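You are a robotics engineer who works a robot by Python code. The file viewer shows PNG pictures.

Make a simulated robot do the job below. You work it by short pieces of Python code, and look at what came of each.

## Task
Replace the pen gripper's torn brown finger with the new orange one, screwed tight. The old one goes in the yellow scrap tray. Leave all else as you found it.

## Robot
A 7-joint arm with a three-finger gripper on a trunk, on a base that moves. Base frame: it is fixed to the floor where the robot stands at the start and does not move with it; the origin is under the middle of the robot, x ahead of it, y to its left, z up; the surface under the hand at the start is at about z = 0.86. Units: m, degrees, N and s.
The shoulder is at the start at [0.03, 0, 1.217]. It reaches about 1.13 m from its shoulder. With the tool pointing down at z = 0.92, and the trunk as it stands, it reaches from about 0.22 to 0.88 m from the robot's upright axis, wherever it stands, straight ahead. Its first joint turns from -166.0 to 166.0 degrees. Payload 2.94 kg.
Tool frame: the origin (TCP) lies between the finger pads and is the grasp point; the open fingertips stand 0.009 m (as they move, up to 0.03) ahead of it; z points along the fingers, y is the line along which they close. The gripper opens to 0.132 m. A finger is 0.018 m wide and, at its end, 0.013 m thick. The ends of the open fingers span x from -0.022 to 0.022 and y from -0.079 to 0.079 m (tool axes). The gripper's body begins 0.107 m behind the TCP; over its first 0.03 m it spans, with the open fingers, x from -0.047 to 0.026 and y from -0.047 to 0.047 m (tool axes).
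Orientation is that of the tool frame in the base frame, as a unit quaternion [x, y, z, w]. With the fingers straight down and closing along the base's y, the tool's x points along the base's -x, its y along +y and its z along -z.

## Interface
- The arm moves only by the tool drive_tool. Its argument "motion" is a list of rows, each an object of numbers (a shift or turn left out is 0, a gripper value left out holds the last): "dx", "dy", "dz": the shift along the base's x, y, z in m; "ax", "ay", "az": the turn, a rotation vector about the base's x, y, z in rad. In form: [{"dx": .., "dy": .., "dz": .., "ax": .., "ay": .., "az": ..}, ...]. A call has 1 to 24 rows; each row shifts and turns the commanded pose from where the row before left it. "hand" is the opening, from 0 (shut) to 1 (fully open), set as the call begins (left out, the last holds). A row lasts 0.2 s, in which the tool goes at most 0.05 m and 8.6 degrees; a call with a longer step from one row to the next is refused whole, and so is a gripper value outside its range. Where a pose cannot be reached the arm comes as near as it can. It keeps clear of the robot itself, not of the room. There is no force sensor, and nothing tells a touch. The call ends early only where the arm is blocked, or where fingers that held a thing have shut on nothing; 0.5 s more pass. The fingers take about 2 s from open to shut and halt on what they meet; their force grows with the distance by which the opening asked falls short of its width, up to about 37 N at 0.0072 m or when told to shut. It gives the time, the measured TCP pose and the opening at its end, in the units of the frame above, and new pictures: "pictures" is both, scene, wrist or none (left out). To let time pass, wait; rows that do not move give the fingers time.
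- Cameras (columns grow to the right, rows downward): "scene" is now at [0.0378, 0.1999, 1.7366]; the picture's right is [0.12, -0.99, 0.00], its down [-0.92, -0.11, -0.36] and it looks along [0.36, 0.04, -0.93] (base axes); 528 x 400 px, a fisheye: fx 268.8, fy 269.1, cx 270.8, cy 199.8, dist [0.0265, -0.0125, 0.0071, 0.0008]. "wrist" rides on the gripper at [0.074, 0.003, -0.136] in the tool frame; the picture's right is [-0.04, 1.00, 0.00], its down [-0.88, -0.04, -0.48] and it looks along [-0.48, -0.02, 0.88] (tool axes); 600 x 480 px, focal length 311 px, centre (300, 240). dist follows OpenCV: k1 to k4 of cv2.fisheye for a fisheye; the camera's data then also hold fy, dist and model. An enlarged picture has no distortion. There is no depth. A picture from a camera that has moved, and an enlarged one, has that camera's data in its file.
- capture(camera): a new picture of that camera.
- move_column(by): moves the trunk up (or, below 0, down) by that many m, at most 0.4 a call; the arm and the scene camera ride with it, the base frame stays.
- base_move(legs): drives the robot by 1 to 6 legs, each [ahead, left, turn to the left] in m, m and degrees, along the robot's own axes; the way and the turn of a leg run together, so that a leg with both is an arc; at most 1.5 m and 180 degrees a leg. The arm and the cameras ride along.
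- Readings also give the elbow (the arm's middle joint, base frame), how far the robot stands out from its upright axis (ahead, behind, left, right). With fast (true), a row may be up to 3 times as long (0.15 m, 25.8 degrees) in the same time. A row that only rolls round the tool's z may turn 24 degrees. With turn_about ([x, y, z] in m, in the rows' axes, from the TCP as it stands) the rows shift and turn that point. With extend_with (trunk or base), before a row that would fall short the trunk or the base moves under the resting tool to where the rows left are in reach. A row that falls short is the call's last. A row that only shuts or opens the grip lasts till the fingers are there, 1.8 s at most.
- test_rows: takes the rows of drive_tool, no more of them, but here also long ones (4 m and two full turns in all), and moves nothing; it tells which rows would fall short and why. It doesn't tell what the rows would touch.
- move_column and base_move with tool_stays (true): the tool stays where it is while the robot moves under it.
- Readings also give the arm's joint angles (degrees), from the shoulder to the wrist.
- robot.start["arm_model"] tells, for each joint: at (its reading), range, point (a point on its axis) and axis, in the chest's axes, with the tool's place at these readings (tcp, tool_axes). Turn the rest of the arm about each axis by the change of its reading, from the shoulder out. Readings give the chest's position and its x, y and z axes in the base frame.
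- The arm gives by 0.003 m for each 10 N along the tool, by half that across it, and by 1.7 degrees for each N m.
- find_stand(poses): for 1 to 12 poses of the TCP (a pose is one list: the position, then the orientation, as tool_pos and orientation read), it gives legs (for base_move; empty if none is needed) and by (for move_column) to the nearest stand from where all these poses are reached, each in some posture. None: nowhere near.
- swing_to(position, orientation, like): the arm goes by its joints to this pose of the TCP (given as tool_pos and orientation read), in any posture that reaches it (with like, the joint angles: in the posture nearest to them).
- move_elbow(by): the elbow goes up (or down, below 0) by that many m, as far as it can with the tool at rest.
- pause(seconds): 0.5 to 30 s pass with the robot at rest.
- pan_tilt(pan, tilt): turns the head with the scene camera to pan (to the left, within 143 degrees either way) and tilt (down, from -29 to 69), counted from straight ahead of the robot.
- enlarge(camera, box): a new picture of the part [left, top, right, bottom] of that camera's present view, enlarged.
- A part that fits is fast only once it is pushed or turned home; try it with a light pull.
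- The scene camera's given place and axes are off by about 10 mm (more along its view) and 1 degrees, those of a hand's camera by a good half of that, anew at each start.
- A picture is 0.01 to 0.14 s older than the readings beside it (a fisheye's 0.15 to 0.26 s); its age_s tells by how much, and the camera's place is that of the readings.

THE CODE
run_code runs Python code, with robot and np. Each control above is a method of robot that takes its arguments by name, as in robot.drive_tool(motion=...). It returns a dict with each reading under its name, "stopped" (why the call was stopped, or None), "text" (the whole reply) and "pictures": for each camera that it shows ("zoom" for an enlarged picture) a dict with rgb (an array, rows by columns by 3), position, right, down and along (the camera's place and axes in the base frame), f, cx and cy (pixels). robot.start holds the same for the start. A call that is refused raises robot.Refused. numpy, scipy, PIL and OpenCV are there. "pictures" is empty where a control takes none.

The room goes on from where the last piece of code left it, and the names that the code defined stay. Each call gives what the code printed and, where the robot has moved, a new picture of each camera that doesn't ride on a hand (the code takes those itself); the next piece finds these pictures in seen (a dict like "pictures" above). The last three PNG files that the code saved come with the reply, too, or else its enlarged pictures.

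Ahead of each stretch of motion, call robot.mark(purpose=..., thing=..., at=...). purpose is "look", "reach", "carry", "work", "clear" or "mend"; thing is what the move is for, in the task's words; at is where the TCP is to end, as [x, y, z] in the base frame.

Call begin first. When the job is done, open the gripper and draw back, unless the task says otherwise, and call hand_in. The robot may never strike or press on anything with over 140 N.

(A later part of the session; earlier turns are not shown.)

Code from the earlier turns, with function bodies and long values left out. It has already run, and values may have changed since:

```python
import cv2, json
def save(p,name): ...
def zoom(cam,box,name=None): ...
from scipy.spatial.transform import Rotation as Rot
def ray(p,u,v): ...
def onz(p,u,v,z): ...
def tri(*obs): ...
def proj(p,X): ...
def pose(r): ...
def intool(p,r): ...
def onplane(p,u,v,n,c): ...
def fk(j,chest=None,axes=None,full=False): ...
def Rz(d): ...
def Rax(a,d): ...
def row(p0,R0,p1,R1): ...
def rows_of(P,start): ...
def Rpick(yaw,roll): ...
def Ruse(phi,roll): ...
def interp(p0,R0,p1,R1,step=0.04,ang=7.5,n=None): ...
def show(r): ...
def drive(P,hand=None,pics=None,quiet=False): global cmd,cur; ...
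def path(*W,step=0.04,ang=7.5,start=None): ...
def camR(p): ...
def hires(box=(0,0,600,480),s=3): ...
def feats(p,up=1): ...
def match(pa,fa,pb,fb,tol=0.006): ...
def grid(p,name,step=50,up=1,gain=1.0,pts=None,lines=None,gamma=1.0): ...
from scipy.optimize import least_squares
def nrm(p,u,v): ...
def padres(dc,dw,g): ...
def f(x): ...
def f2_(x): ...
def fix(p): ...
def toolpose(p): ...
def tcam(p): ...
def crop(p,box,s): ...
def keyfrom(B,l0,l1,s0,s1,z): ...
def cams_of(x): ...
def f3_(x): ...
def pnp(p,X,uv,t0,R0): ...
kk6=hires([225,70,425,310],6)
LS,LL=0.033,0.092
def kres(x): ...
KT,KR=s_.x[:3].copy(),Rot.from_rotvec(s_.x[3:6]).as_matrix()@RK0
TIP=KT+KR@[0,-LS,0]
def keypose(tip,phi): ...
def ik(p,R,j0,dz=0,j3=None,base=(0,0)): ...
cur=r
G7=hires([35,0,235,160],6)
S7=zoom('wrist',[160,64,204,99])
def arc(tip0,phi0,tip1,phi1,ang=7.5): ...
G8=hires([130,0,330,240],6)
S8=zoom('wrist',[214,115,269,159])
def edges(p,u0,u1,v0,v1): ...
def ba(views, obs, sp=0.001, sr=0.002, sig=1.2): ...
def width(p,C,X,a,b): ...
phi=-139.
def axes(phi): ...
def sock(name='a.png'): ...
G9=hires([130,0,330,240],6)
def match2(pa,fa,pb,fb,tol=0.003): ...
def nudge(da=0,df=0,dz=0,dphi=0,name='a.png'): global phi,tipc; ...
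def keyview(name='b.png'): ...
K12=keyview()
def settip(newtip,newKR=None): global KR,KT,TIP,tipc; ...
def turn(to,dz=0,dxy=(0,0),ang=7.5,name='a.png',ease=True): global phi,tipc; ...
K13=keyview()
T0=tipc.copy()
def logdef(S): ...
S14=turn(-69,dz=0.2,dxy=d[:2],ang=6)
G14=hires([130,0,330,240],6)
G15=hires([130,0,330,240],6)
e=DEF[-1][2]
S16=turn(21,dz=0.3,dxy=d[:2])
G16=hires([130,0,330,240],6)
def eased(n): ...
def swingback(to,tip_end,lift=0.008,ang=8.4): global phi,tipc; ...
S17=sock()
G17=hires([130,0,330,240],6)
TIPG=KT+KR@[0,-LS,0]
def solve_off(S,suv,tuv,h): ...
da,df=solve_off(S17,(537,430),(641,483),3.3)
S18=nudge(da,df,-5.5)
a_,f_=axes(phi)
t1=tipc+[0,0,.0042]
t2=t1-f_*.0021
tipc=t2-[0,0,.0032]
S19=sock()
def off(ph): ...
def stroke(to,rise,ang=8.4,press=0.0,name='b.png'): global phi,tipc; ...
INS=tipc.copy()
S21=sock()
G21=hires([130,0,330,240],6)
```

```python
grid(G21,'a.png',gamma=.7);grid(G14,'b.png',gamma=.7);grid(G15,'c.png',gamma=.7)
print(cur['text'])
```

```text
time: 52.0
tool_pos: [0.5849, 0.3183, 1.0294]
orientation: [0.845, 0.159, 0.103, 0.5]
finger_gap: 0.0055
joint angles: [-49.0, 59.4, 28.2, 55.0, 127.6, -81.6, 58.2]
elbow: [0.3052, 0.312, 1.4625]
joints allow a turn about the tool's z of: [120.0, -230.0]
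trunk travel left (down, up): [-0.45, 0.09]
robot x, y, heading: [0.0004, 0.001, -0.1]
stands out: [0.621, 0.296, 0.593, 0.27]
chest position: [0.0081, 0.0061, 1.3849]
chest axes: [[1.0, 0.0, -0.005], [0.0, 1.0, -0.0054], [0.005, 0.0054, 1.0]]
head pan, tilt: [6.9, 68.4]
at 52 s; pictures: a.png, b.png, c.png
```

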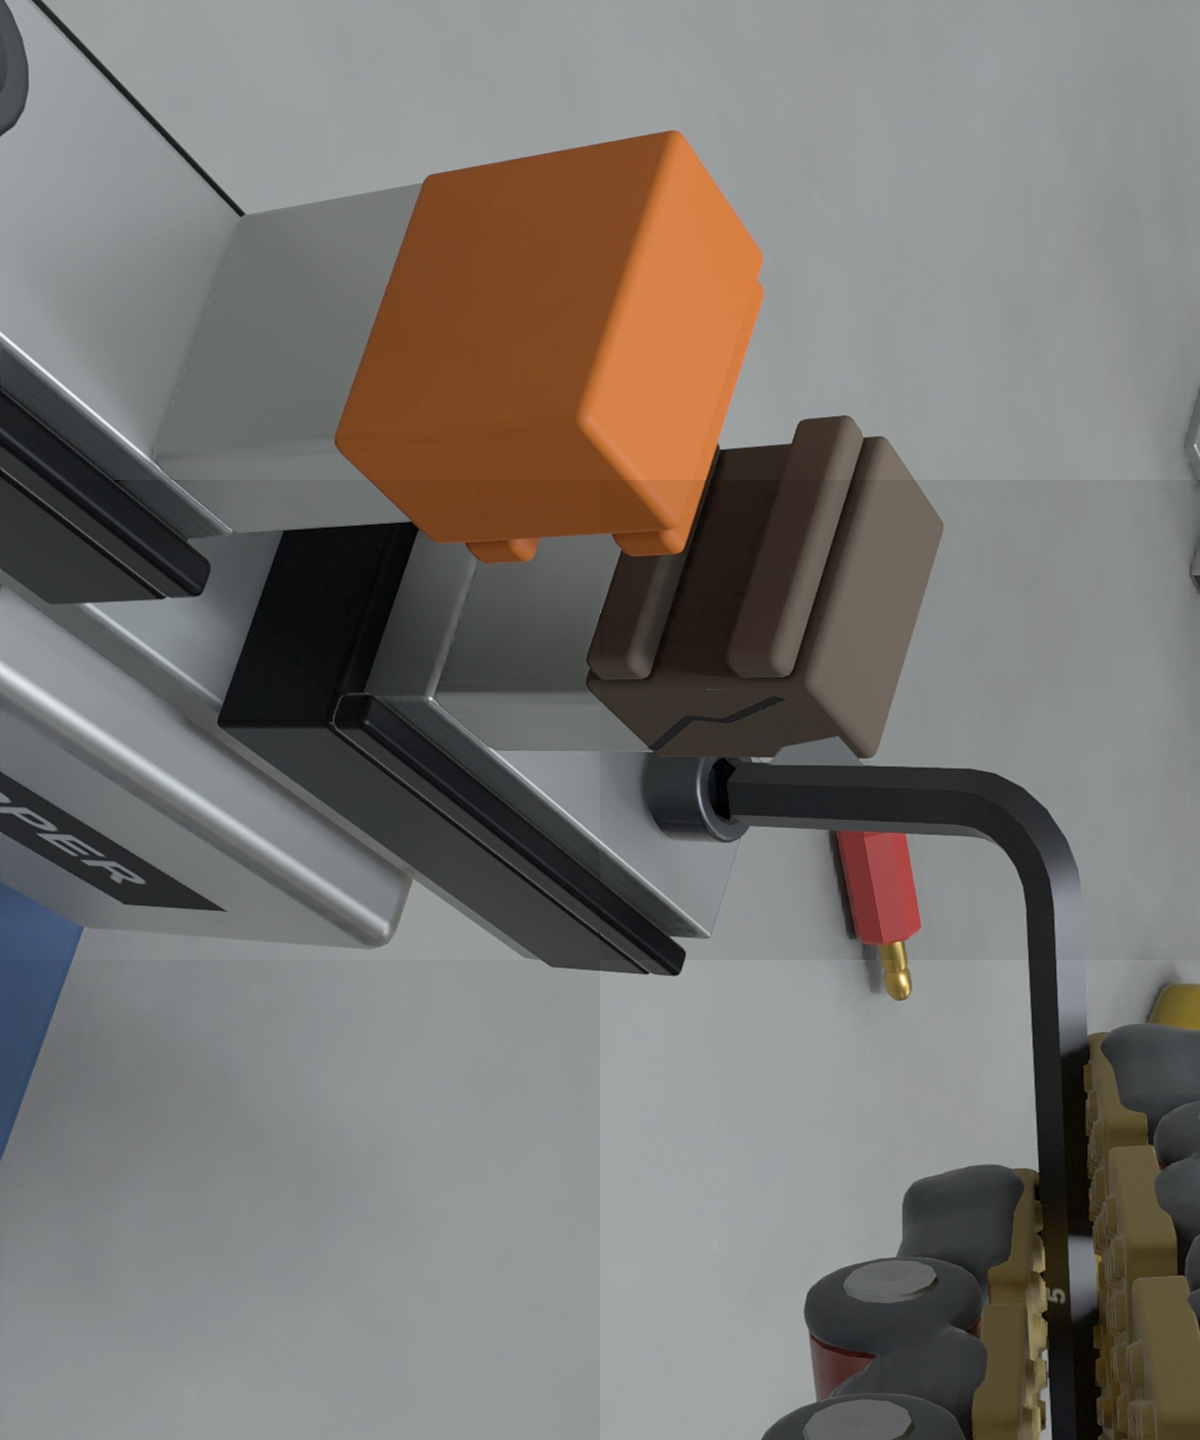

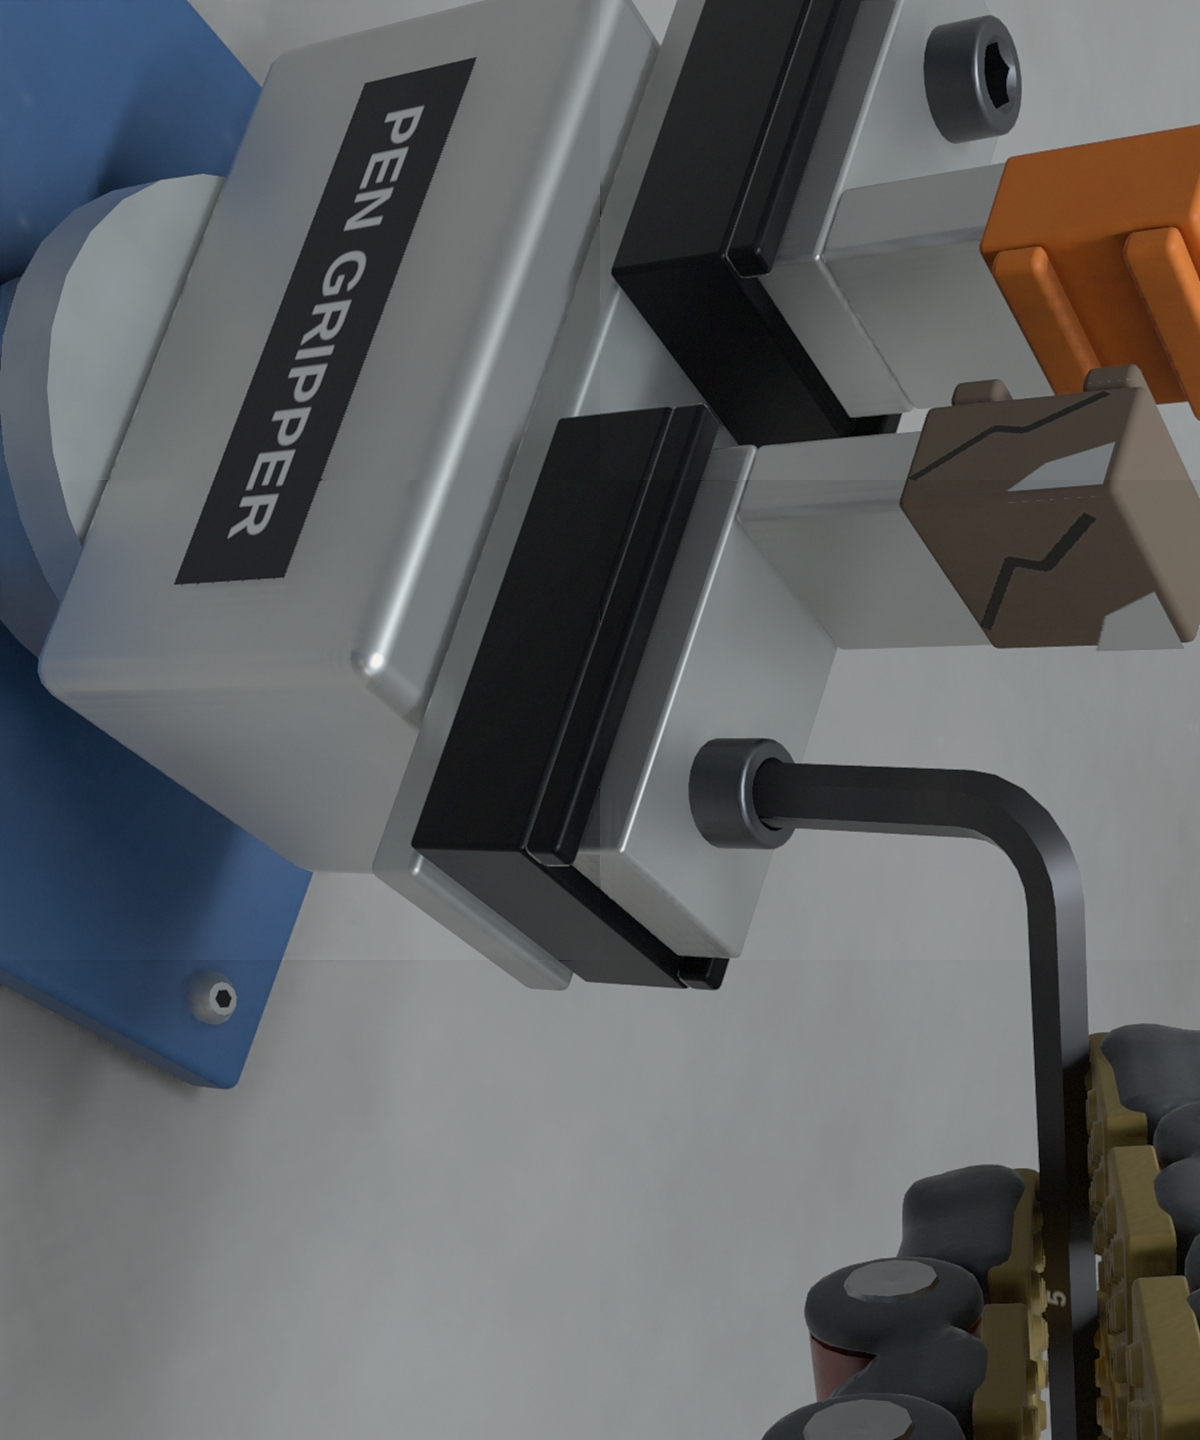

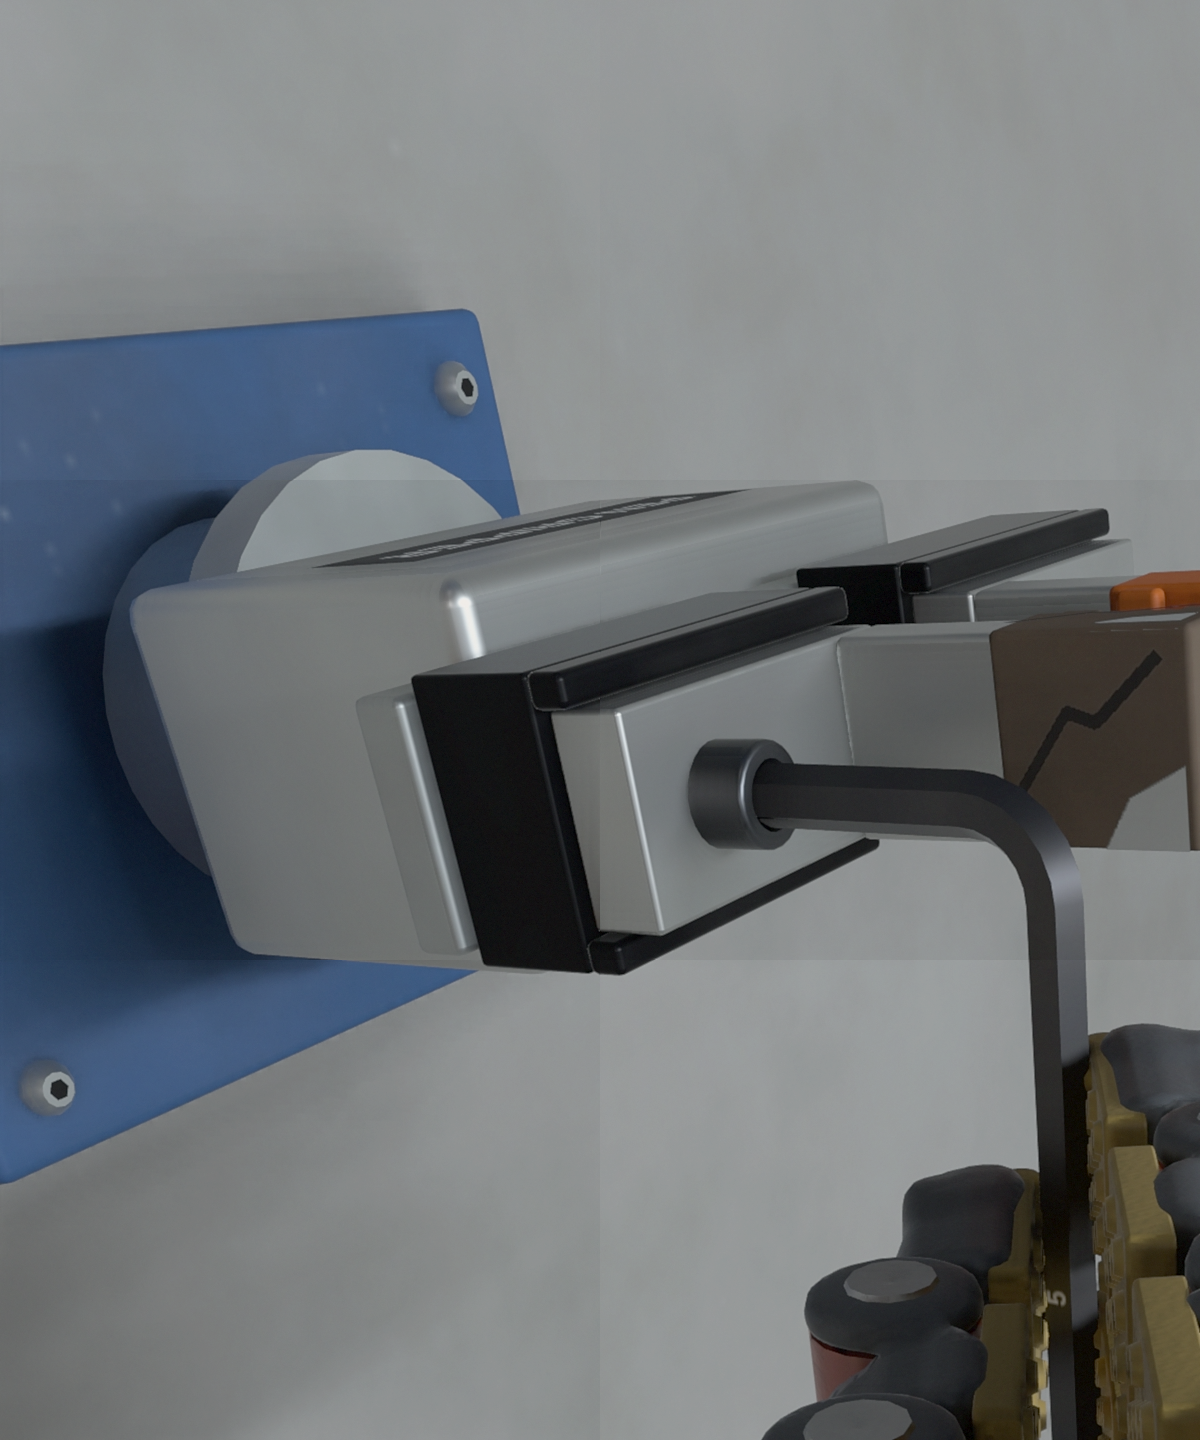

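```python
GV=[G7,G8,G14,G15,G16,G21]
TAB={'jaw fi':{0:(567,186),1:(136,626),2:(560,420),3:(715,593),5:(218,723)},
'jaw fo':{0:(682,628),1:(412,1015),2:(412,846),3:(413,677),4:(498,584),5:(552,966)},
'jaw bo':{2:(585,981),3:(485,965),4:(411,837)},'jaw bi':{1:(304,451),4:(688,1051)},
'foot fi':{0:(725,184),1:(346,616),2:(751,447),5:(432,697)},
'foot fo':{0:(820,602),1:(578,988),2:(623,852),3:(620,713),4:(678,625),5:(709,937)},
'foot bo':{0:(943,590),1:(670,860),2:(739,956),3:(664,934),4:(616,821)},
'lab to':{0:(462,421),1:(99,871),2:(284,577),5:(228,911)},'lab bo':{0:(386,430),2:(174,584),3:(316,567),5:(124,904)},'lab ti':{2:(476,57),3:(747,490)},
'jaw2 fi':{2:(611,272),3:(797,571),5:(50,603),0:(518,4)},'bolt fr':{0:(130,628),4:(56,467)},'bolt br':{0:(597,586),2:(223,999),3:(59,1089)},
'patch':{0:(985,179),1:(727,656),2:(1116,442),5:(838,737)},'crack':{0:(957,121),1:(677,597),2:(1108,394),5:(780,698)},
'or tfo':{1:(528,192),5:(582,420)},'or tbo':{1:(678,41),5:(677,133)},'or bfo':{1:(299,232),5:(336,440),2:(1009,158)},
'foot2 fi':{1:(186,366),2:(819,259),3:(970,594),5:(229,533)},'top bo':{0:(1134,238),1:(869,541),5:(943,526)}}
OB={k:[(i,GV[i],*u) for i,u in v.items()] for k,v in TAB.items()};OB['screw']=[(0,S7,335,232),(1,S8,211,258.5),(2,S14,734/2,487/2),(4,S16,728/2,489/2)]
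FX,CC=ba([fix(g) for g in GV],OB)
yw=np.degrees(np.arctan2(*(FX['jaw2 fi']-FX['jaw fo'])[[1,0]]))-90;RG=Rz(yw);SC=FX['screw'].copy();print(SC,yw)
for k in FX: print(k,(RG.T@(FX[k]-SC)*1e3).round(2))
T=tcam(G21)
def to_tool(c,X): return T['position']+camR(T)@c[1].T@(X-c[0])
for i,rise in((2,.0002),(3,.0003),(4,.00045),(5,.00095)): print(i,'mouth in key frame',KR.T@(to_tool(CC[i],SC+[0,0,rise])-TIP)*1e3,'up',KR.T@camR(T)@CC[i][1].T@[0,0,1])
```

```text
pose corr [[-0.6491  0.4917 -0.6374  0.465   0.1685  1.3214]
 [ 0.0034  0.1959 -0.1107 -1.9193 -1.346  -0.0606]
 [ 0.8867  0.2715 -0.0095  0.9868 -0.3065 -0.9637]
 [ 0.255  -0.1029  0.2271  0.5852 -0.3308 -0.9052]
 [-0.3589 -0.5893  1.446   0.1773  1.7863 -0.4024]
 [-0.0317 -0.2978 -0.4196  0.4377  1.0153  1.9577]] rms 0.8776042774943581
[0.6341 0.3154 0.9845] -18.30753538112195
jaw fi [-13.12  31.34 -27.11]
jaw fo [-13.12 -13.59 -27.31]
jaw bo [ 13.06 -13.54 -27.43]
jaw bi [ 13.12  31.53 -27.49]
foot fi [-9.58 29.33 -5.87]
foot fo [ -9.55 -11.53  -6.08]
foot bo [  9.62 -11.47  -6.09]
lab to [-20.2    9.98 -47.39]
lab bo [-20.2   10.05 -62.91]
lab ti [-19.94  69.43 -48.09]
jaw2 fi [-13.12  47.61 -27.34]
bolt fr [ -34.64   -9.83 -109.24]
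bolt br [  34.74   -9.77 -109.72]
patch [-10.56  25.58  32.19]
crack [-10.52  30.45  30.05]
or tfo [-9.85 57.11 32.73]
or tbo [ 9.41 57.27 32.88]
or bfo [-9.75 57.13 12.32]
foot2 fi [-9.6 49.7 -6.2]
top bo [ 9.75 21.73 32.75]
screw [0. 0. 0.]
2 mouth in key frame [-0.6215  5.522   2.7335] up [-0.0087  1.     -0.0035]
3 mouth in key frame [-0.564   5.4697  2.5197] up [-0.0032  1.     -0.0019]
4 mouth in key frame [-0.5305  5.2556  2.1275] up [-0.0018  1.      0.0009]
5 mouth in key frame [-0.8925 -0.7067  1.2   ] up [-0.0002  1.     -0.002 ]
at 52 s; pictures: none, as the robot has not moved
```

```python
def gray(p): return cv2.GaussianBlur(cv2.cvtColor(np.asarray(p['rgb']).astype(np.uint8),cv2.COLOR_RGB2GRAY).astype(np.float32),(0,0),0.8)
def gmag(p):
    g=np.log(gray(p)+12);m=np.hypot(cv2.Sobel(g,cv2.CV_32F,1,0),cv2.Sobel(g,cv2.CV_32F,0,1));return np.sqrt(m)
def tmatch(ga,gb,uv,guess=None,hw=24,sr=60):
    u,v=int(uv[0]),int(uv[1]);gu,gv=(u,v) if guess is None else (int(guess[0]),int(guess[1]))
    t=ga[max(v-hw,0):v+hw,max(u-hw,0):u+hw];x0,y0=max(gu-hw-sr,0),max(gv-hw-sr,0);w=gb[y0:gv+hw+sr,x0:gu+hw+sr]
    if t.shape!=(2*hw,2*hw) or w.shape[0]<2*hw+3 or w.shape[1]<2*hw+3: return None,0
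    m=cv2.matchTemplate(w,t,cv2.TM_CCOEFF_NORMED);_,s,_,(i,j)=cv2.minMaxLoc(m)
    if not(0<i<m.shape[1]-1 and 0<j<m.shape[0]-1): return None,0
    di=.5*(m[j,i-1]-m[j,i+1])/(m[j,i-1]-2*m[j,i]+m[j,i+1]);dj=.5*(m[j-1,i]-m[j+1,i])/(m[j-1,i]-2*m[j,i]+m[j+1,i])
    return np.array([x0+i+di+hw+uv[0]-u,y0+j+dj+hw+uv[1]-v]),s
def cproj(p,c,X): q=c[1].T@(X-c[0]);return np.array([p['cx'],p['cy']])+p['f']*q[:2]/q[2]
def pnp2(p,X,uv,sig=.4):
    D=fix(p);t0,R0=D['position'],camR(D)
    def g(x):
        c=(np.array(X)-(t0+x[:3]))@(Rot.from_rotvec(x[3:]).as_matrix()@R0);return np.r_[((c[:,:2]/c[:,2:]-np.array([nrm(p,*u) for u in uv]))*p['f']/sig).ravel(),x[3:]/.002,x[:3]/.003]
    s=least_squares(g,np.zeros(6),x_scale=1e-3);s=least_squares(g,s.x,x_scale=1e-3,loss='cauchy')
    return (t0+s.x[:3],Rot.from_rotvec(s.x[3:]).as_matrix()@R0),np.median(abs(s.fun[:-6]))*sig
def locate(Gn,ref,skip=()):
    Gr,c=GV[ref],CC[ref];ga,gb=gmag(Gr),gmag(Gn);X=[];U=[];D=fix(Gn)
    for k,v in TAB.items():
        if ref in v and k not in skip:
            u,s=tmatch(ga,gb,cproj(Gr,c,FX[k]),proj(D,FX[k]),sr=50)
            if s>.6: X.append(FX[k]);U.append(u)
    c,e=pnp2(Gn,X,U);print('   tracked',len(X),'median px',round(e,2));return c
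for Gn,rise in((G17,.00045),(G21,.00095)):
    c=locate(Gn,5);print(KR.T@(to_tool(c,SC+[0,0,rise])-TIP)*1e3)
c=locate(G9,1);print(KR.T@(to_tool(c,SC)-TIP)*1e3)
```

```text
tracked 13 median px 0.14
[-2.3765  0.3404  4.6461]
   tracked 14 median px 0.01
[-0.8943 -0.7089  1.1982]
   tracked 12 median px 0.08
[ 0.9432 -1.347  -0.0097]
at 52 s; pictures: none, as the robot has not moved
```

```python
SEAT=np.array([-0.65,5.5,2.25]);rise=0.95
def Gpic(): return hires([130,0,330,240],6)
def mouth_err(c,rise,dxy=(0,0)):
    m=KR.T@(to_tool(c,SC+np.array([dxy[0],dxy[1],rise])*1e-3)-TIP)*1e3-SEAT;return np.array([m[0],-m[2],m[1]])  # a,f,z to go
def head_rise(Gn,c,ref,guess):
    r0={4:.45,5:.95}[ref];Gr=GV[ref];toward=(CC[ref][0]-SC)*[1,1,0];toward/=np.linalg.norm(toward);side=np.cross([0,0,1],toward)
    X=lambda h,s=0: SC+toward*.0045+side*(s*1e-3+(.0015 if ref==5 else 0))+[0,0,h*1e-3-.001]
    u,s=tmatch(gmag(Gr),gmag(Gn),cproj(Gr,CC[ref],X(r0)),cproj(Gn,c,X(guess)),hw=36,sr=40)
    if u is None: return None,None,0
    o=least_squares(lambda x: cproj(Gn,c,X(*x))-u,[guess,0]);return round(o.x[0],2),round(o.x[1],2),round(s,2)
def small(Gn,name,box=(560,640,1000,960),up=2):
    q=dict(Gn);q['rgb']=Gn['rgb'][box[1]:box[3],box[0]:box[2]];grid(q,name,gamma=.6,up=up)
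def insert(ref,rise,Gn=None,extra=0.3,skip=(),dxy=(0,0)):
    global tipc
    e=mouth_err(locate(Gn or Gpic(),ref,skip),rise,dxy);print('to go',e);assert abs(e[:2]).max()<4 and -12<e[2]<-3.3
    a_,f_=axes(phi);t1=tipc+(a_*e[0]+f_*e[1])*1e-3;t2=t1+[0,0,(e[2]-extra)*1e-3];m=t1+[0,0,(e[2]+3.3)*1e-3]
    tipc=t2;drive([keypose(t,phi) for t in(t1*.6+m*.4,m,(m+t2)/2,t2)],quiet=True)
    Gi=Gpic();e=mouth_err(locate(Gi,ref,skip),rise,dxy);print('left',e);return e,Gi
def lift(h=0.008):
    global tipc
    P=[keypose(tipc+[0,0,h*k],phi) for k in(.25,.6,1)];tipc=tipc+[0,0,h];drive(P,quiet=True)
def back(to,tip_end,ang=8.4):
    global tipc,phi
    t0=tipc-off(phi);t1=np.array(tip_end)-off(to);P=[]
    for k in eased(int(np.ceil(abs(to-phi)/ang))+2):
        ph=phi+(to-phi)*k;P.append(keypose(t0+(t1-t0)*k+off(ph)+[0,0,0.002*np.sin(np.pi*k)],ph))
    tipc,phi=np.array(tip_end),to;drive(P)
def unscrew(Gn=None):
    global rise,INS,Gl,Gi
    e,Gi=insert(5,rise,Gn);small(Gi,'a.png')
    if e[2]<-1.0 or abs(e[:2]).max()>1.2: return False
    INS=tipc.copy();robot.mark(purpose='work',thing='screw of the brown finger (unscrew)',at=keypose(tipc,20)[0].tolist())
    stroke(20,0.5,name='/tmp/x.png');robot.mark(purpose='work',thing='hex key (re-seat in the screw)',at=keypose(INS,-160)[0].tolist())
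    lift();Gl=Gpic();small(Gl,'b.png');h=head_rise(Gl,locate(Gl,4),4,rise+.5);print('RISE',h)
    ok=h[0] is not None and abs(h[0]-rise-.5)<.2 and abs(h[1])<.2 and h[2]>.5
    if ok: rise+=.5
    return ok
print(unscrew(G21),rise)
```

```text
tracked 14 median px 0.01
to go [-0.2443  1.0518 -6.2089]
   tracked 14 median px 0.13
left [ 1.2668 -0.848  -4.2188]
False 0.95
at 53 s; pictures: scene, a.png
```

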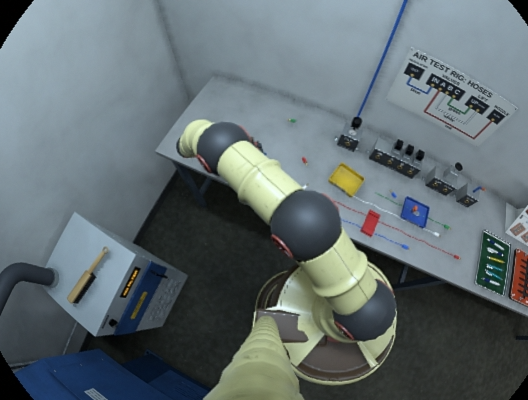

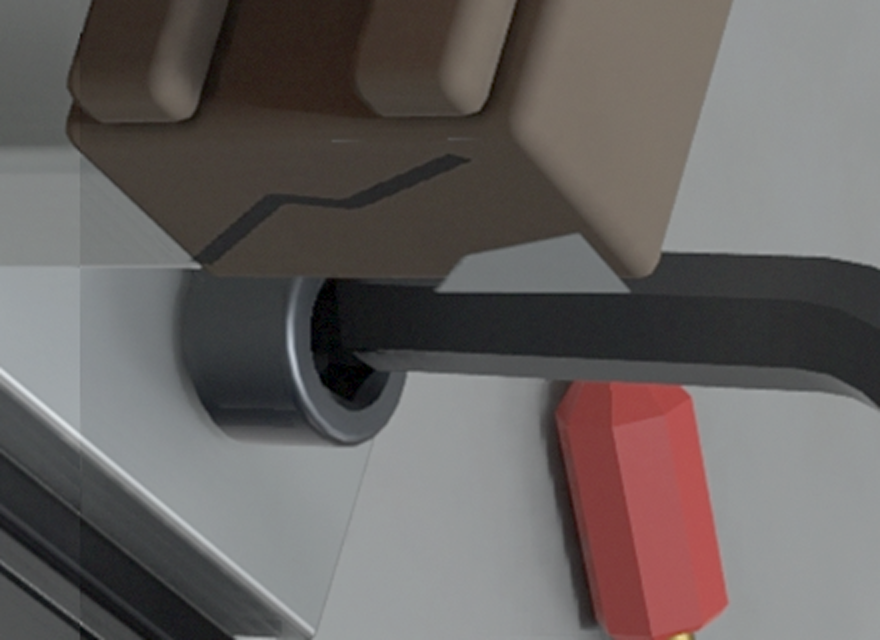

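```python
robot.mark(purpose='mend',thing='hex key (re-seat in the screw)',at=keypose(tipc,phi)[0].tolist())
t1=tipc+[0,0,.0052];drive([keypose((tipc+t1)/2,phi),keypose(t1,phi),keypose(t1,phi)]);tipc=t1
Gn=Gpic();print(mouth_err(locate(Gn,5),rise));S=sock();K=keyview()
```

```text
t 53.9 pos [0.5877, 0.3149, 1.0276] gap 0.0055 J [-48.7, 59.6, 28.2, 54.9, 127.3, -81.4, 58.1] stop None
   err mm [ 0.8732 -1.2035 -2.0836] deg [-0.1993 -0.0919  0.0275]
   tracked 14 median px 0.13
[ 1.8112 -1.9883 -4.3465]
at 54 s; pictures: scene, a.png, b.png
```

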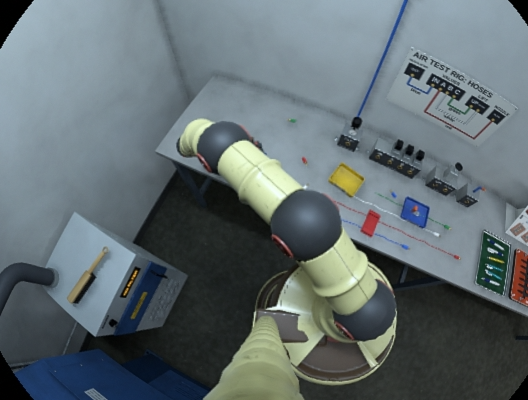

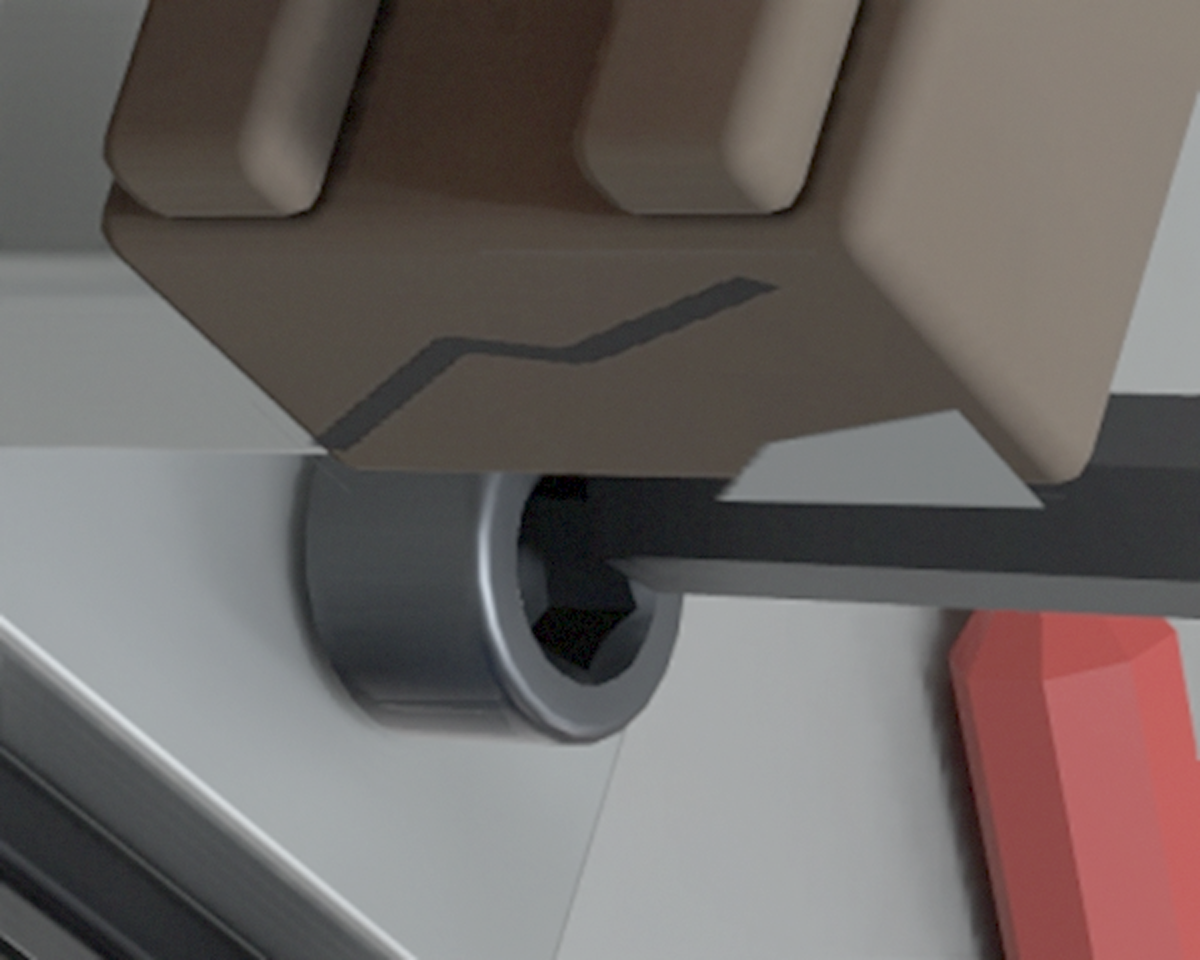

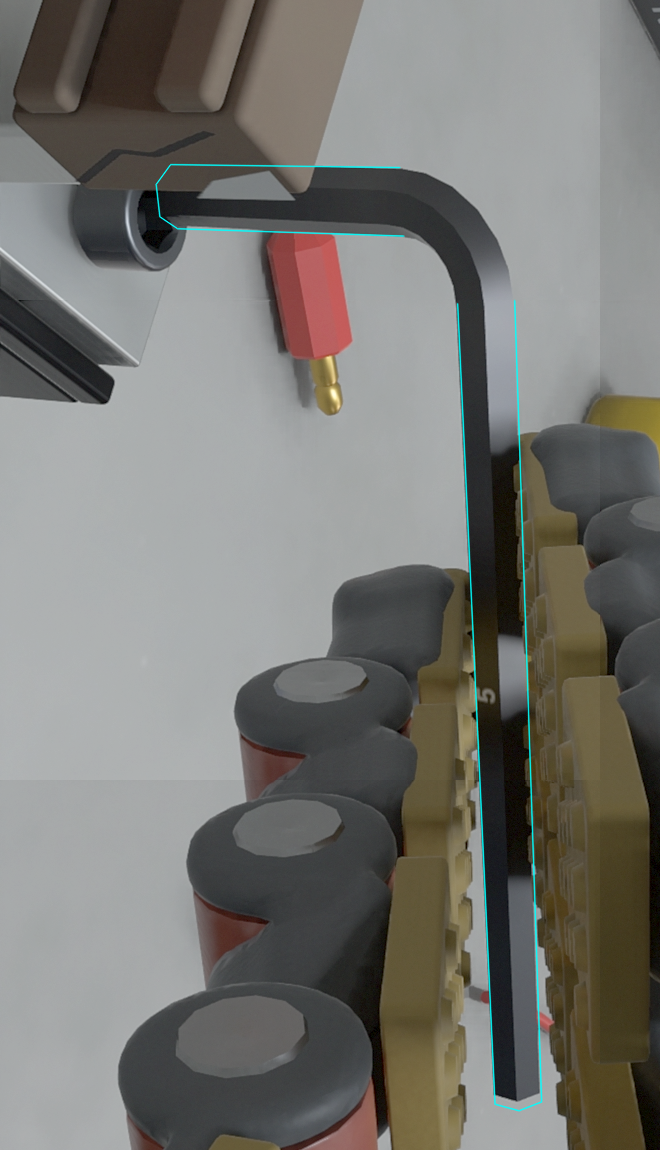

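```python
def keyshift(K):
    ga,gb=gray(kk6),gray(K);u5,s5=tmatch(ga,gb,(486,881),hw=12,sr=25)
    ue,se=tmatch(gmag(kk6),gmag(K),(516,1272),hw=24,sr=25);ub,sb=tmatch(gmag(kk6),gmag(K),(440,400),hw=50,sr=25)
    print('   key shift px: 5',None if u5 is None else (u5-(486,881)).round(1),'end',None if ue is None else (ue-(516,1272)).round(1),'bend',None if ub is None else (ub-(440,400)).round(1),round(s5,2),round(se,2),round(sb,2))
for k in(K12,K13,K): keyshift(k)
def insert(ref,rise,Gn=None,extra=0.3,skip=(),dxy=(0,0),tol=0.45):
    global tipc
    for it in range(4):
        e=mouth_err(locate(Gn or Gpic(),ref,skip),rise,dxy);Gn=None;print('to go',e);assert abs(e[:2]).max()<5 and -14<e[2]<-3.3
        a_,f_=axes(phi);t1=tipc+(a_*e[0]+f_*e[1])*1e-3
        if np.hypot(e[0],e[1])<tol: break
        tipc=t1+[0,0,(e[2]+4.8)*1e-3];drive([keypose(tipc,phi)]*2,quiet=True)
    else: raise RuntimeError('not centred')
    t2=t1+[0,0,(e[2]-extra)*1e-3]
    tipc=t2;drive([keypose(t1+(t2-t1)*k,phi) for k in(.2,.55,1)],quiet=True)
    Gi=Gpic();e=mouth_err(locate(Gi,ref,skip),rise,dxy);print('left',e);return e,Gi
print(unscrew(Gn),rise)
```

```text
key shift px: 5 [ 1.2 -1.3] end [ 0.6 -2.1] bend [ 1.  -0.9] 0.94 0.84 0.83
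   key shift px: 5 [ 0.1 -1.7] end [-2.2 -2. ] bend [ 2.3 -2.3] 0.96 0.58 0.59
   key shift px: 5 [ 0.1 -4.6] end [ 0.  -3.1] bend [-0.  -3.9] 0.89 0.87 0.81
   tracked 14 median px 0.13
to go [ 1.8112 -1.9883 -4.3465]
   tracked 14 median px 0.15
to go [-0.9343  1.0396 -5.5194]
   tracked 14 median px 0.1
to go [ 0.4476 -0.5347 -4.3602]
   tracked 14 median px 0.15
to go [-0.1779 -0.1454 -5.3226]
   tracked 14 median px 0.22
left [ 0.0819  0.8847 -0.7522]
t 61.4 pos [0.6826, 0.3124, 1.0243] gap 0.0055 J [-7.4, 67.0, 22.2, 48.1, -120.5, -78.5, 133.2] stop None
   err mm [ 2.295  -2.2046  0.3634] deg [-0.2274  0.4302  0.0222]
phi 20 actual-T0 [-2.0818  5.0104  3.5745] defl a,f,z [ 0.6822 -2.4197  1.1304] rot a,f,z [-0.1332  0.5341  0.0521]
   tracked 5 median px 0.07
RISE (np.float64(1.47), np.float64(-0.05), 0.87)
True 1.45
at 62 s; pictures: scene, a.png, x.png, b.png
```

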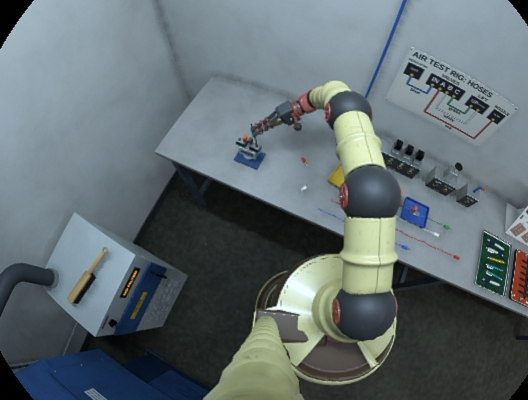

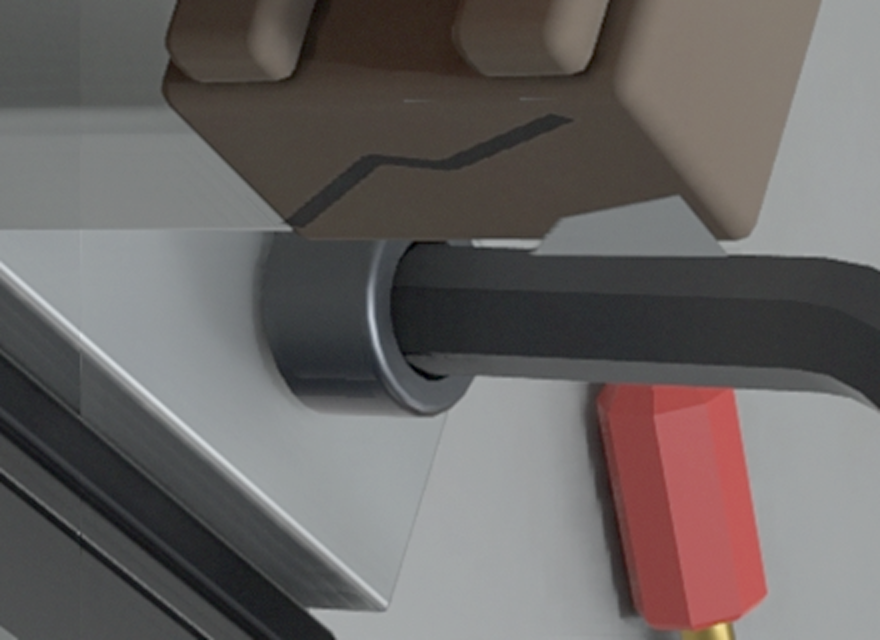

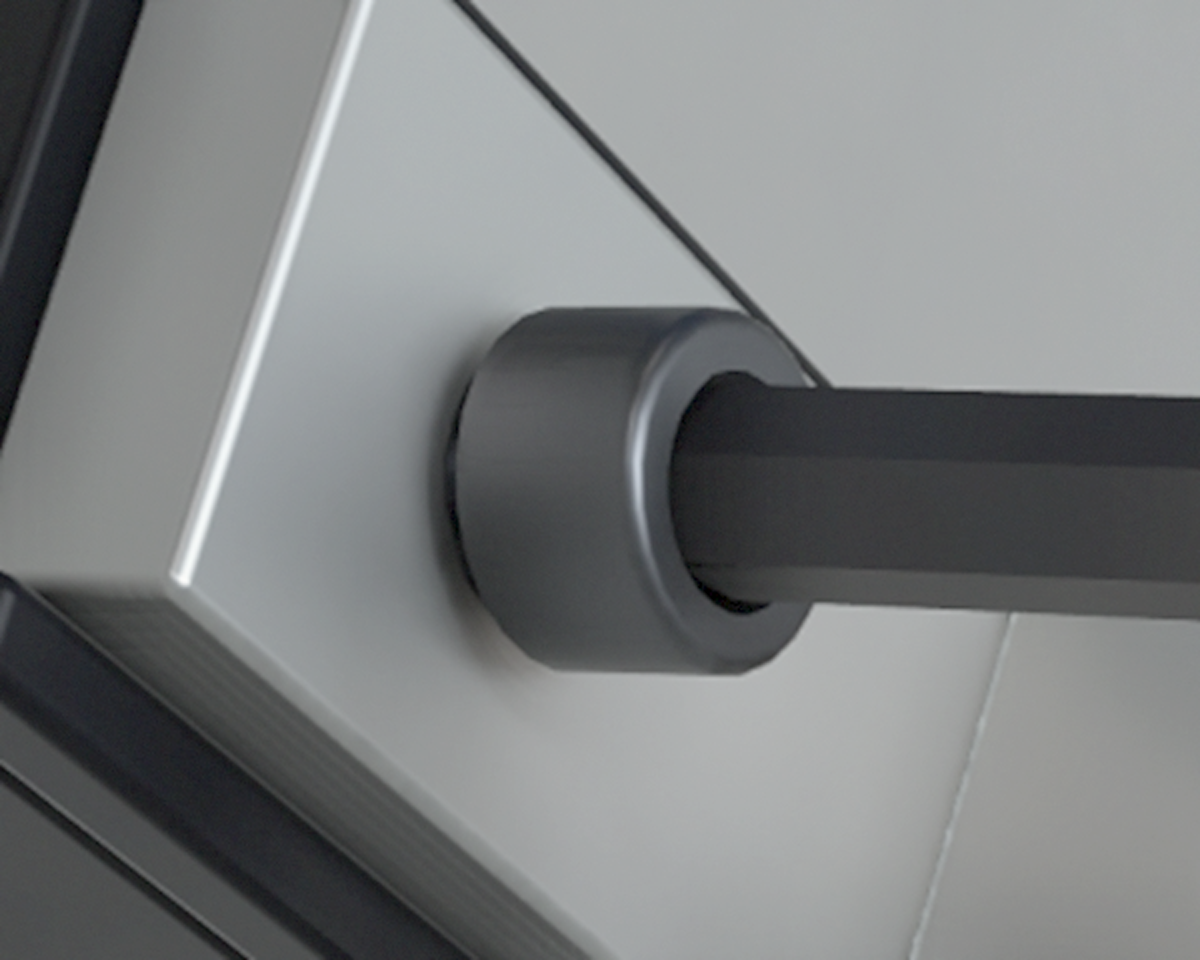

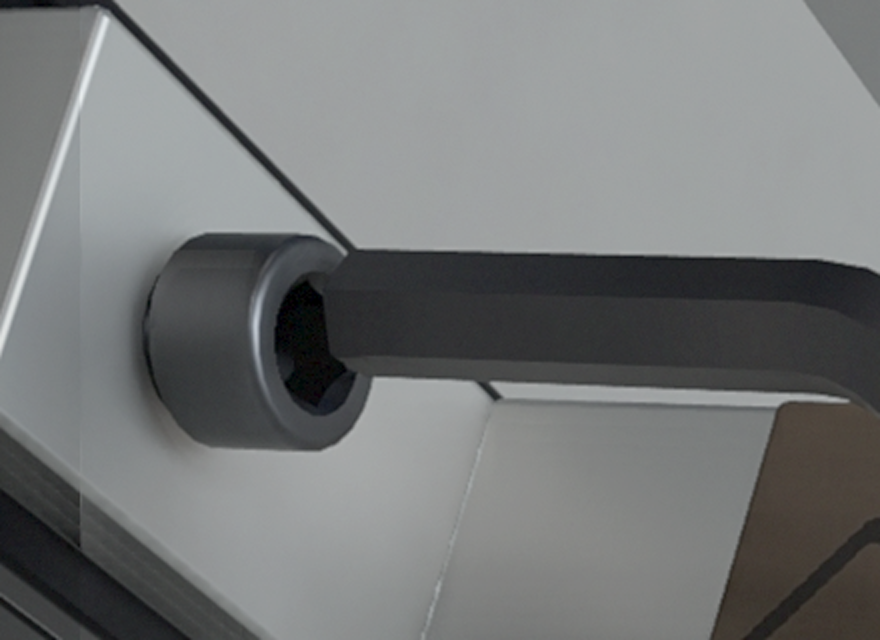

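```python
print((INS-T0)*1e3)
def sock(name='a.png'):
    S=zoom('wrist',[222,108,282,156])
    if name: grid(S,name,gamma=0.55,up=1)
    return S
def back(to,tip_end,ang=8.5):
    global tipc,phi
    t0=tipc-off(phi);t1=np.array(tip_end)-off(to);P=[]
    n=int(np.ceil(abs(to-phi)/ang+1.9))
    w=np.ones(n);w[0]=.5;w[-3:]=[.85,.55,.2]
    for k in np.cumsum(w)/w.sum():
        ph=phi+(to-phi)*k;P.append(keypose(t0+(t1-t0)*k+off(ph)+[0,0,0.002*np.sin(np.pi*k)],ph))
    tipc,phi=np.array(tip_end),to;drive(P,quiet=True)
def lower(d):
    global tipc
    P=[keypose(tipc-[0,0,d*1e-3*k],phi) for k in(.6,1,1)];tipc=tipc-[0,0,d*1e-3];drive(P,quiet=True)
def insert(ref,rise,Gn=None,skip=(),dxy=(0,0),tol=0.75,gain=.6):
    global tipc
    for it in range(4):
        e=mouth_err(locate(Gn or Gpic(),ref,skip),rise,dxy);Gn=None;print('to go',e,'cmd',(tipc-T0)*1e3);assert abs(e[:2]).max()<5 and -14<e[2]<-3.0
        a_,f_=axes(phi);t1=tipc+(a_*e[0]+f_*e[1])*1e-3*gain
        if np.hypot(e[0],e[1])<tol: break
        tipc=t1+[0,0,(e[2]+5.0)*1e-3*.7];drive([keypose(tipc,phi)]*2,quiet=True)
    else: raise RuntimeError('not centred')
    t2=t1+[0,0,(e[2]+1.0)*1e-3]
    tipc=t2;drive([keypose(t1+(t2-t1)*k,phi) for k in(.2,.55,1)],quiet=True)
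    Gi=Gpic();e=mouth_err(locate(Gi,ref,skip),rise,dxy);print('left',e,'cmd',(tipc-T0)*1e3);return e,Gi
def unscrew_stroke(e):
    global rise,INS,Gl
    press=float(np.clip(-e[2],0,1.5))+.2;INS=tipc-[0,0,press*1e-3]
    robot.mark(purpose='work',thing='screw of the brown finger (unscrew)',at=keypose(tipc,20)[0].tolist())
    stroke(20,0.5,press=press,ang=8.58,name=None);robot.mark(purpose='work',thing='hex key (re-seat in the screw)',at=keypose(INS,-160)[0].tolist())
    lift();Gl=Gpic();small(Gl,'b.png',up=1.5);c=locate(Gl,4);h=head_rise(Gl,c,4,rise+.5);print('RISE',h,'lifted off by',mouth_err(c,rise+.5))
    keyshift(hires([225,70,425,310],6))
    ok=h[0] is not None and abs(h[0]-rise-.5)<.2 and abs(h[1])<.2 and h[2]>.5
    if ok: rise+=.5
    return ok
INSXY=T0[:2]+np.array([-1.0,2.0])*1e-3
def cycle():
    global Gi,e
    back(-160,np.r_[INSXY,INS[2]+.0085]);lower(2.2)
    e,Gi=insert(5,rise);small(Gi,'a.png',up=1.5)
    if e[2]<-2.4: return False
    return unscrew_stroke(e)
print(cycle(),rise)
```

```text
[-1.772   2.1644  2.7424]
   tracked 14 median px 0.1
to go [ 1.4917  0.9497 -5.6442] cmd [-1.      2.      9.0424]
   tracked 14 median px 0.13
to go [ 0.4196  0.0418 -5.4923] cmd [-1.6461  1.1585  8.5915]
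   tracked 14 median px 0.27
left [ 0.0924  1.0328 -0.7809] cmd [-1.8741  1.0488  4.0992]
t 75.4 pos [0.6818, 0.3122, 1.025] gap 0.0055 J [-7.2, 66.5, 22.2, 49.1, -119.9, -78.0, 132.3] stop None
   err mm [ 1.5971 -1.289   0.6875] deg [-0.1195  0.0661 -0.4873]
phi 20 actual-T0 [-1.8887  5.089   3.7123] defl a,f,z [ 1.3681 -1.3984  0.8923] rot a,f,z [-0.092   0.0791 -0.4182]
   tracked 5 median px 0.07
RISE (np.float64(1.92), np.float64(-0.08), 0.84) lifted off by [ 2.2446 -0.2628 -6.3595]
   key shift px: 5 [ 0.6 -6. ] end [ 1.  -6.9] bend [-1.2 -3.8] 0.86 0.96 0.78
True 1.95
at 77 s; pictures: scene, a.png, b.png
```

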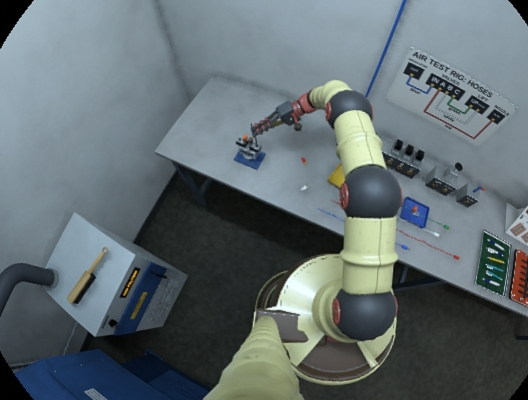

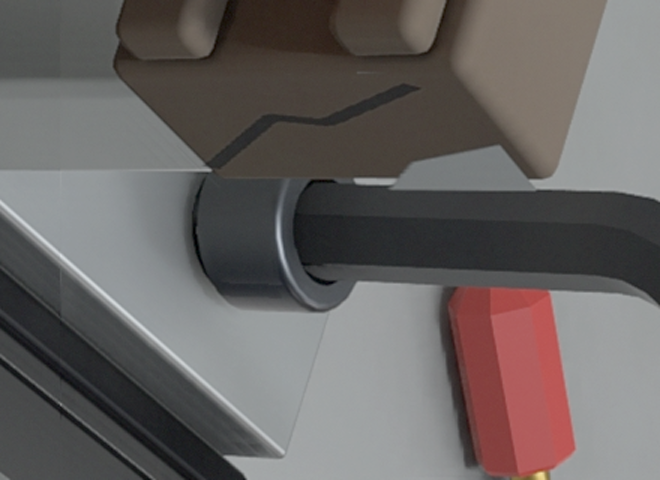

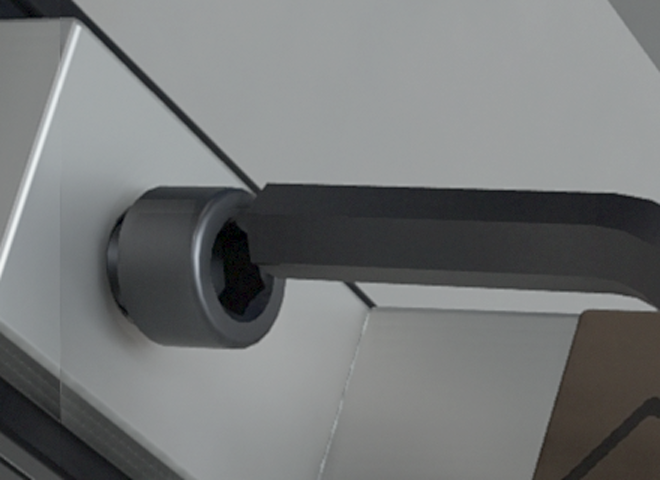

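```python
SEAT=np.array([-0.65,5.0,1.4]);C0=T0+np.array([-1.5,3.7,2.0])*1e-3;ER=0.0018
def off(ph): return ER*axes(ph)[1]
def stroke(to,r0,r1,ang=8.58,name=None):
    global tipc,phi
    d0=tipc-(C0+off(phi)+[0,0,r0*1e-3]);n=int(np.ceil(abs(to-phi)/ang))+2;P=[keypose(tipc-d0*[0,0,.6],phi)]
    for k in eased(n):
        ph=phi+(to-phi)*k;b=max(0,1-abs(ph-phi)/30);bz=.4*max(0,1-abs(ph-phi)/8)
        t=C0+off(ph)+[0,0,(r0+(r1-r0)*k)*1e-3]+d0*[b,b,bz];P.append(keypose(t,ph))
    tipc,phi=t,to;drive(P,quiet=True);S=sock(name);logdef(S);return S
def unscrew_stroke(e):
    global rise,INS,Gl
    INS=C0+off(-160)+[0,0,rise*1e-3]
    robot.mark(purpose='work',thing='screw of the brown finger (unscrew)',at=keypose(tipc,20)[0].tolist())
    stroke(20,rise,rise+.5);robot.mark(purpose='work',thing='hex key (re-seat in the screw)',at=keypose(INS,-160)[0].tolist())
    lift(.007);Gl=Gpic();small(Gl,'b.png',up=1.5);c=locate(Gl,4);h=head_rise(Gl,c,4,rise+.5);print('RISE',h,'lifted off by',mouth_err(c,rise+.5))
    keyshift(hires([225,70,425,310],6))
    ok=h[0] is not None and abs(h[0]-rise-.5)<.2 and abs(h[1])<.2 and h[2]>.5
    if ok: rise+=.5
    return ok
INSXY=T0[:2]+np.array([-1.5,1.5])*1e-3
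print(cycle(),rise)
```

```text
tracked 14 median px 0.11
to go [ 0.4834 -1.0789 -4.5548] cmd [-1.5     1.5     9.4183]
   tracked 14 median px 0.1
to go [-0.0725 -0.7148 -4.5951] cmd [-1.994   2.0091  9.73  ]
   tracked 14 median px 0.15
left [ 0.0183  0.3653 -0.677 ] cmd [-2.0998  2.427   6.1348]
phi 20 actual-T0 [-1.5968  3.4445  4.6457] defl a,f,z [-0.1783 -2.007   0.1957] rot a,f,z [-0.1959  0.5916 -0.3359]
   tracked 5 median px 0.13
RISE (np.float64(2.42), np.float64(-0.06), 0.89) lifted off by [ 0.7681  0.8965 -5.6342]
   key shift px: 5 [-0.1 -8.3] end [ 0.  -8.4] bend [-0.3 -5.9] 0.8 0.94 0.82
True 2.45
at 90 s; pictures: scene, a.png, b.png
```

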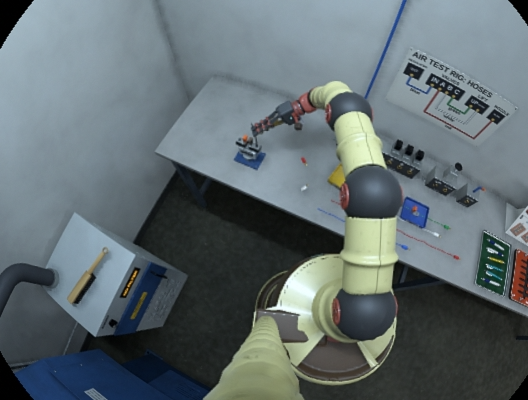

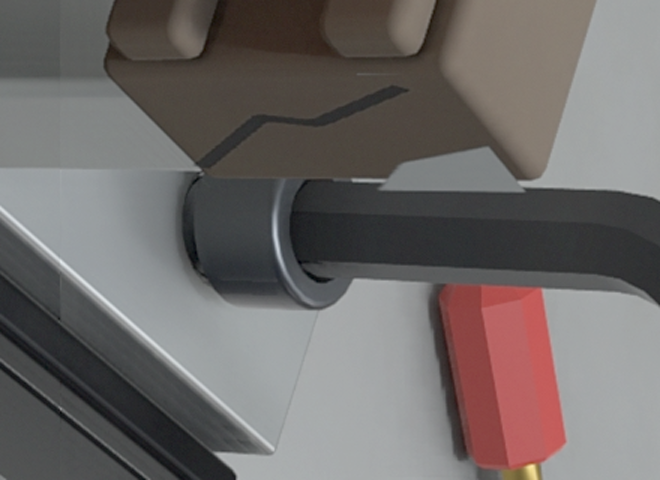

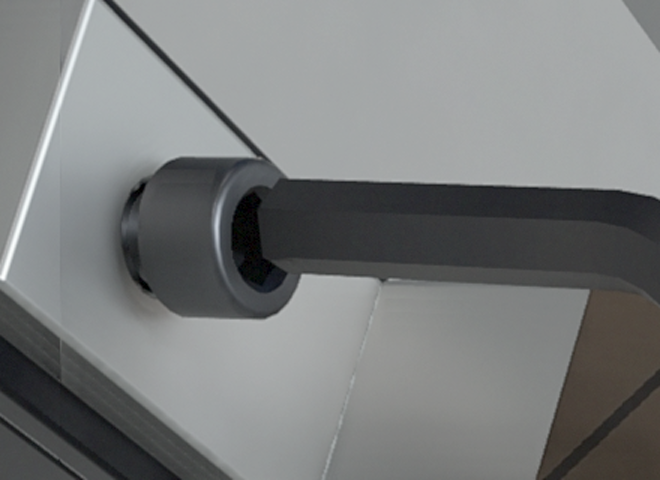

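```python
C0=C0+[0,0,.0008];INS=INS+[0,0,.0008];INSXY=T0[:2]+np.array([-1.9,2.0])*1e-3;SEAT=np.array([-0.7,4.85,1.2])
for i in range(3):
    ok=cycle();print(ok,rise)
    if not ok: break
```

```text
tracked 14 median px 0.16
to go [-0.4388 -1.1081 -5.1489] cmd [-1.9   2.   11.05]
   tracked 14 median px 0.08
to go [ 0.0589 -0.143  -4.1021] cmd [-1.88    2.7148 10.9458]
   tracked 14 median px 0.15
left [-0.0263  0.6859 -2.2936] cmd [-1.9425  2.7834  7.8437]
phi 20 actual-T0 [-0.6667  2.7433  5.0839] defl a,f,z [ 0.4558 -2.984  -0.6661] rot a,f,z [-0.0712  0.1645  0.1077]
   tracked 5 median px 0.08
RISE (np.float64(2.91), np.float64(-0.01), 0.84) lifted off by [ 0.3796  1.1552 -5.2396]
   key shift px: 5 [ -0.5 -10.6] end [ 0.2 -9.8] bend [-1.2 -7.8] 0.77 0.94 0.82
True 2.95
   tracked 14 median px 0.12
to go [ 0.2608 -0.8867 -4.409 ] cmd [-1.9   2.   11.55]
   tracked 14 median px 0.16
to go [-0.111  -0.6927 -4.3627] cmd [-2.229   2.4464 11.9637]
   tracked 14 median px 0.13
left [-0.0834 -0.5466 -4.1567] cmd [-2.3086  2.8597  8.601 ]
False 2.95
at 111 s; pictures: scene, b.png, a.png
```

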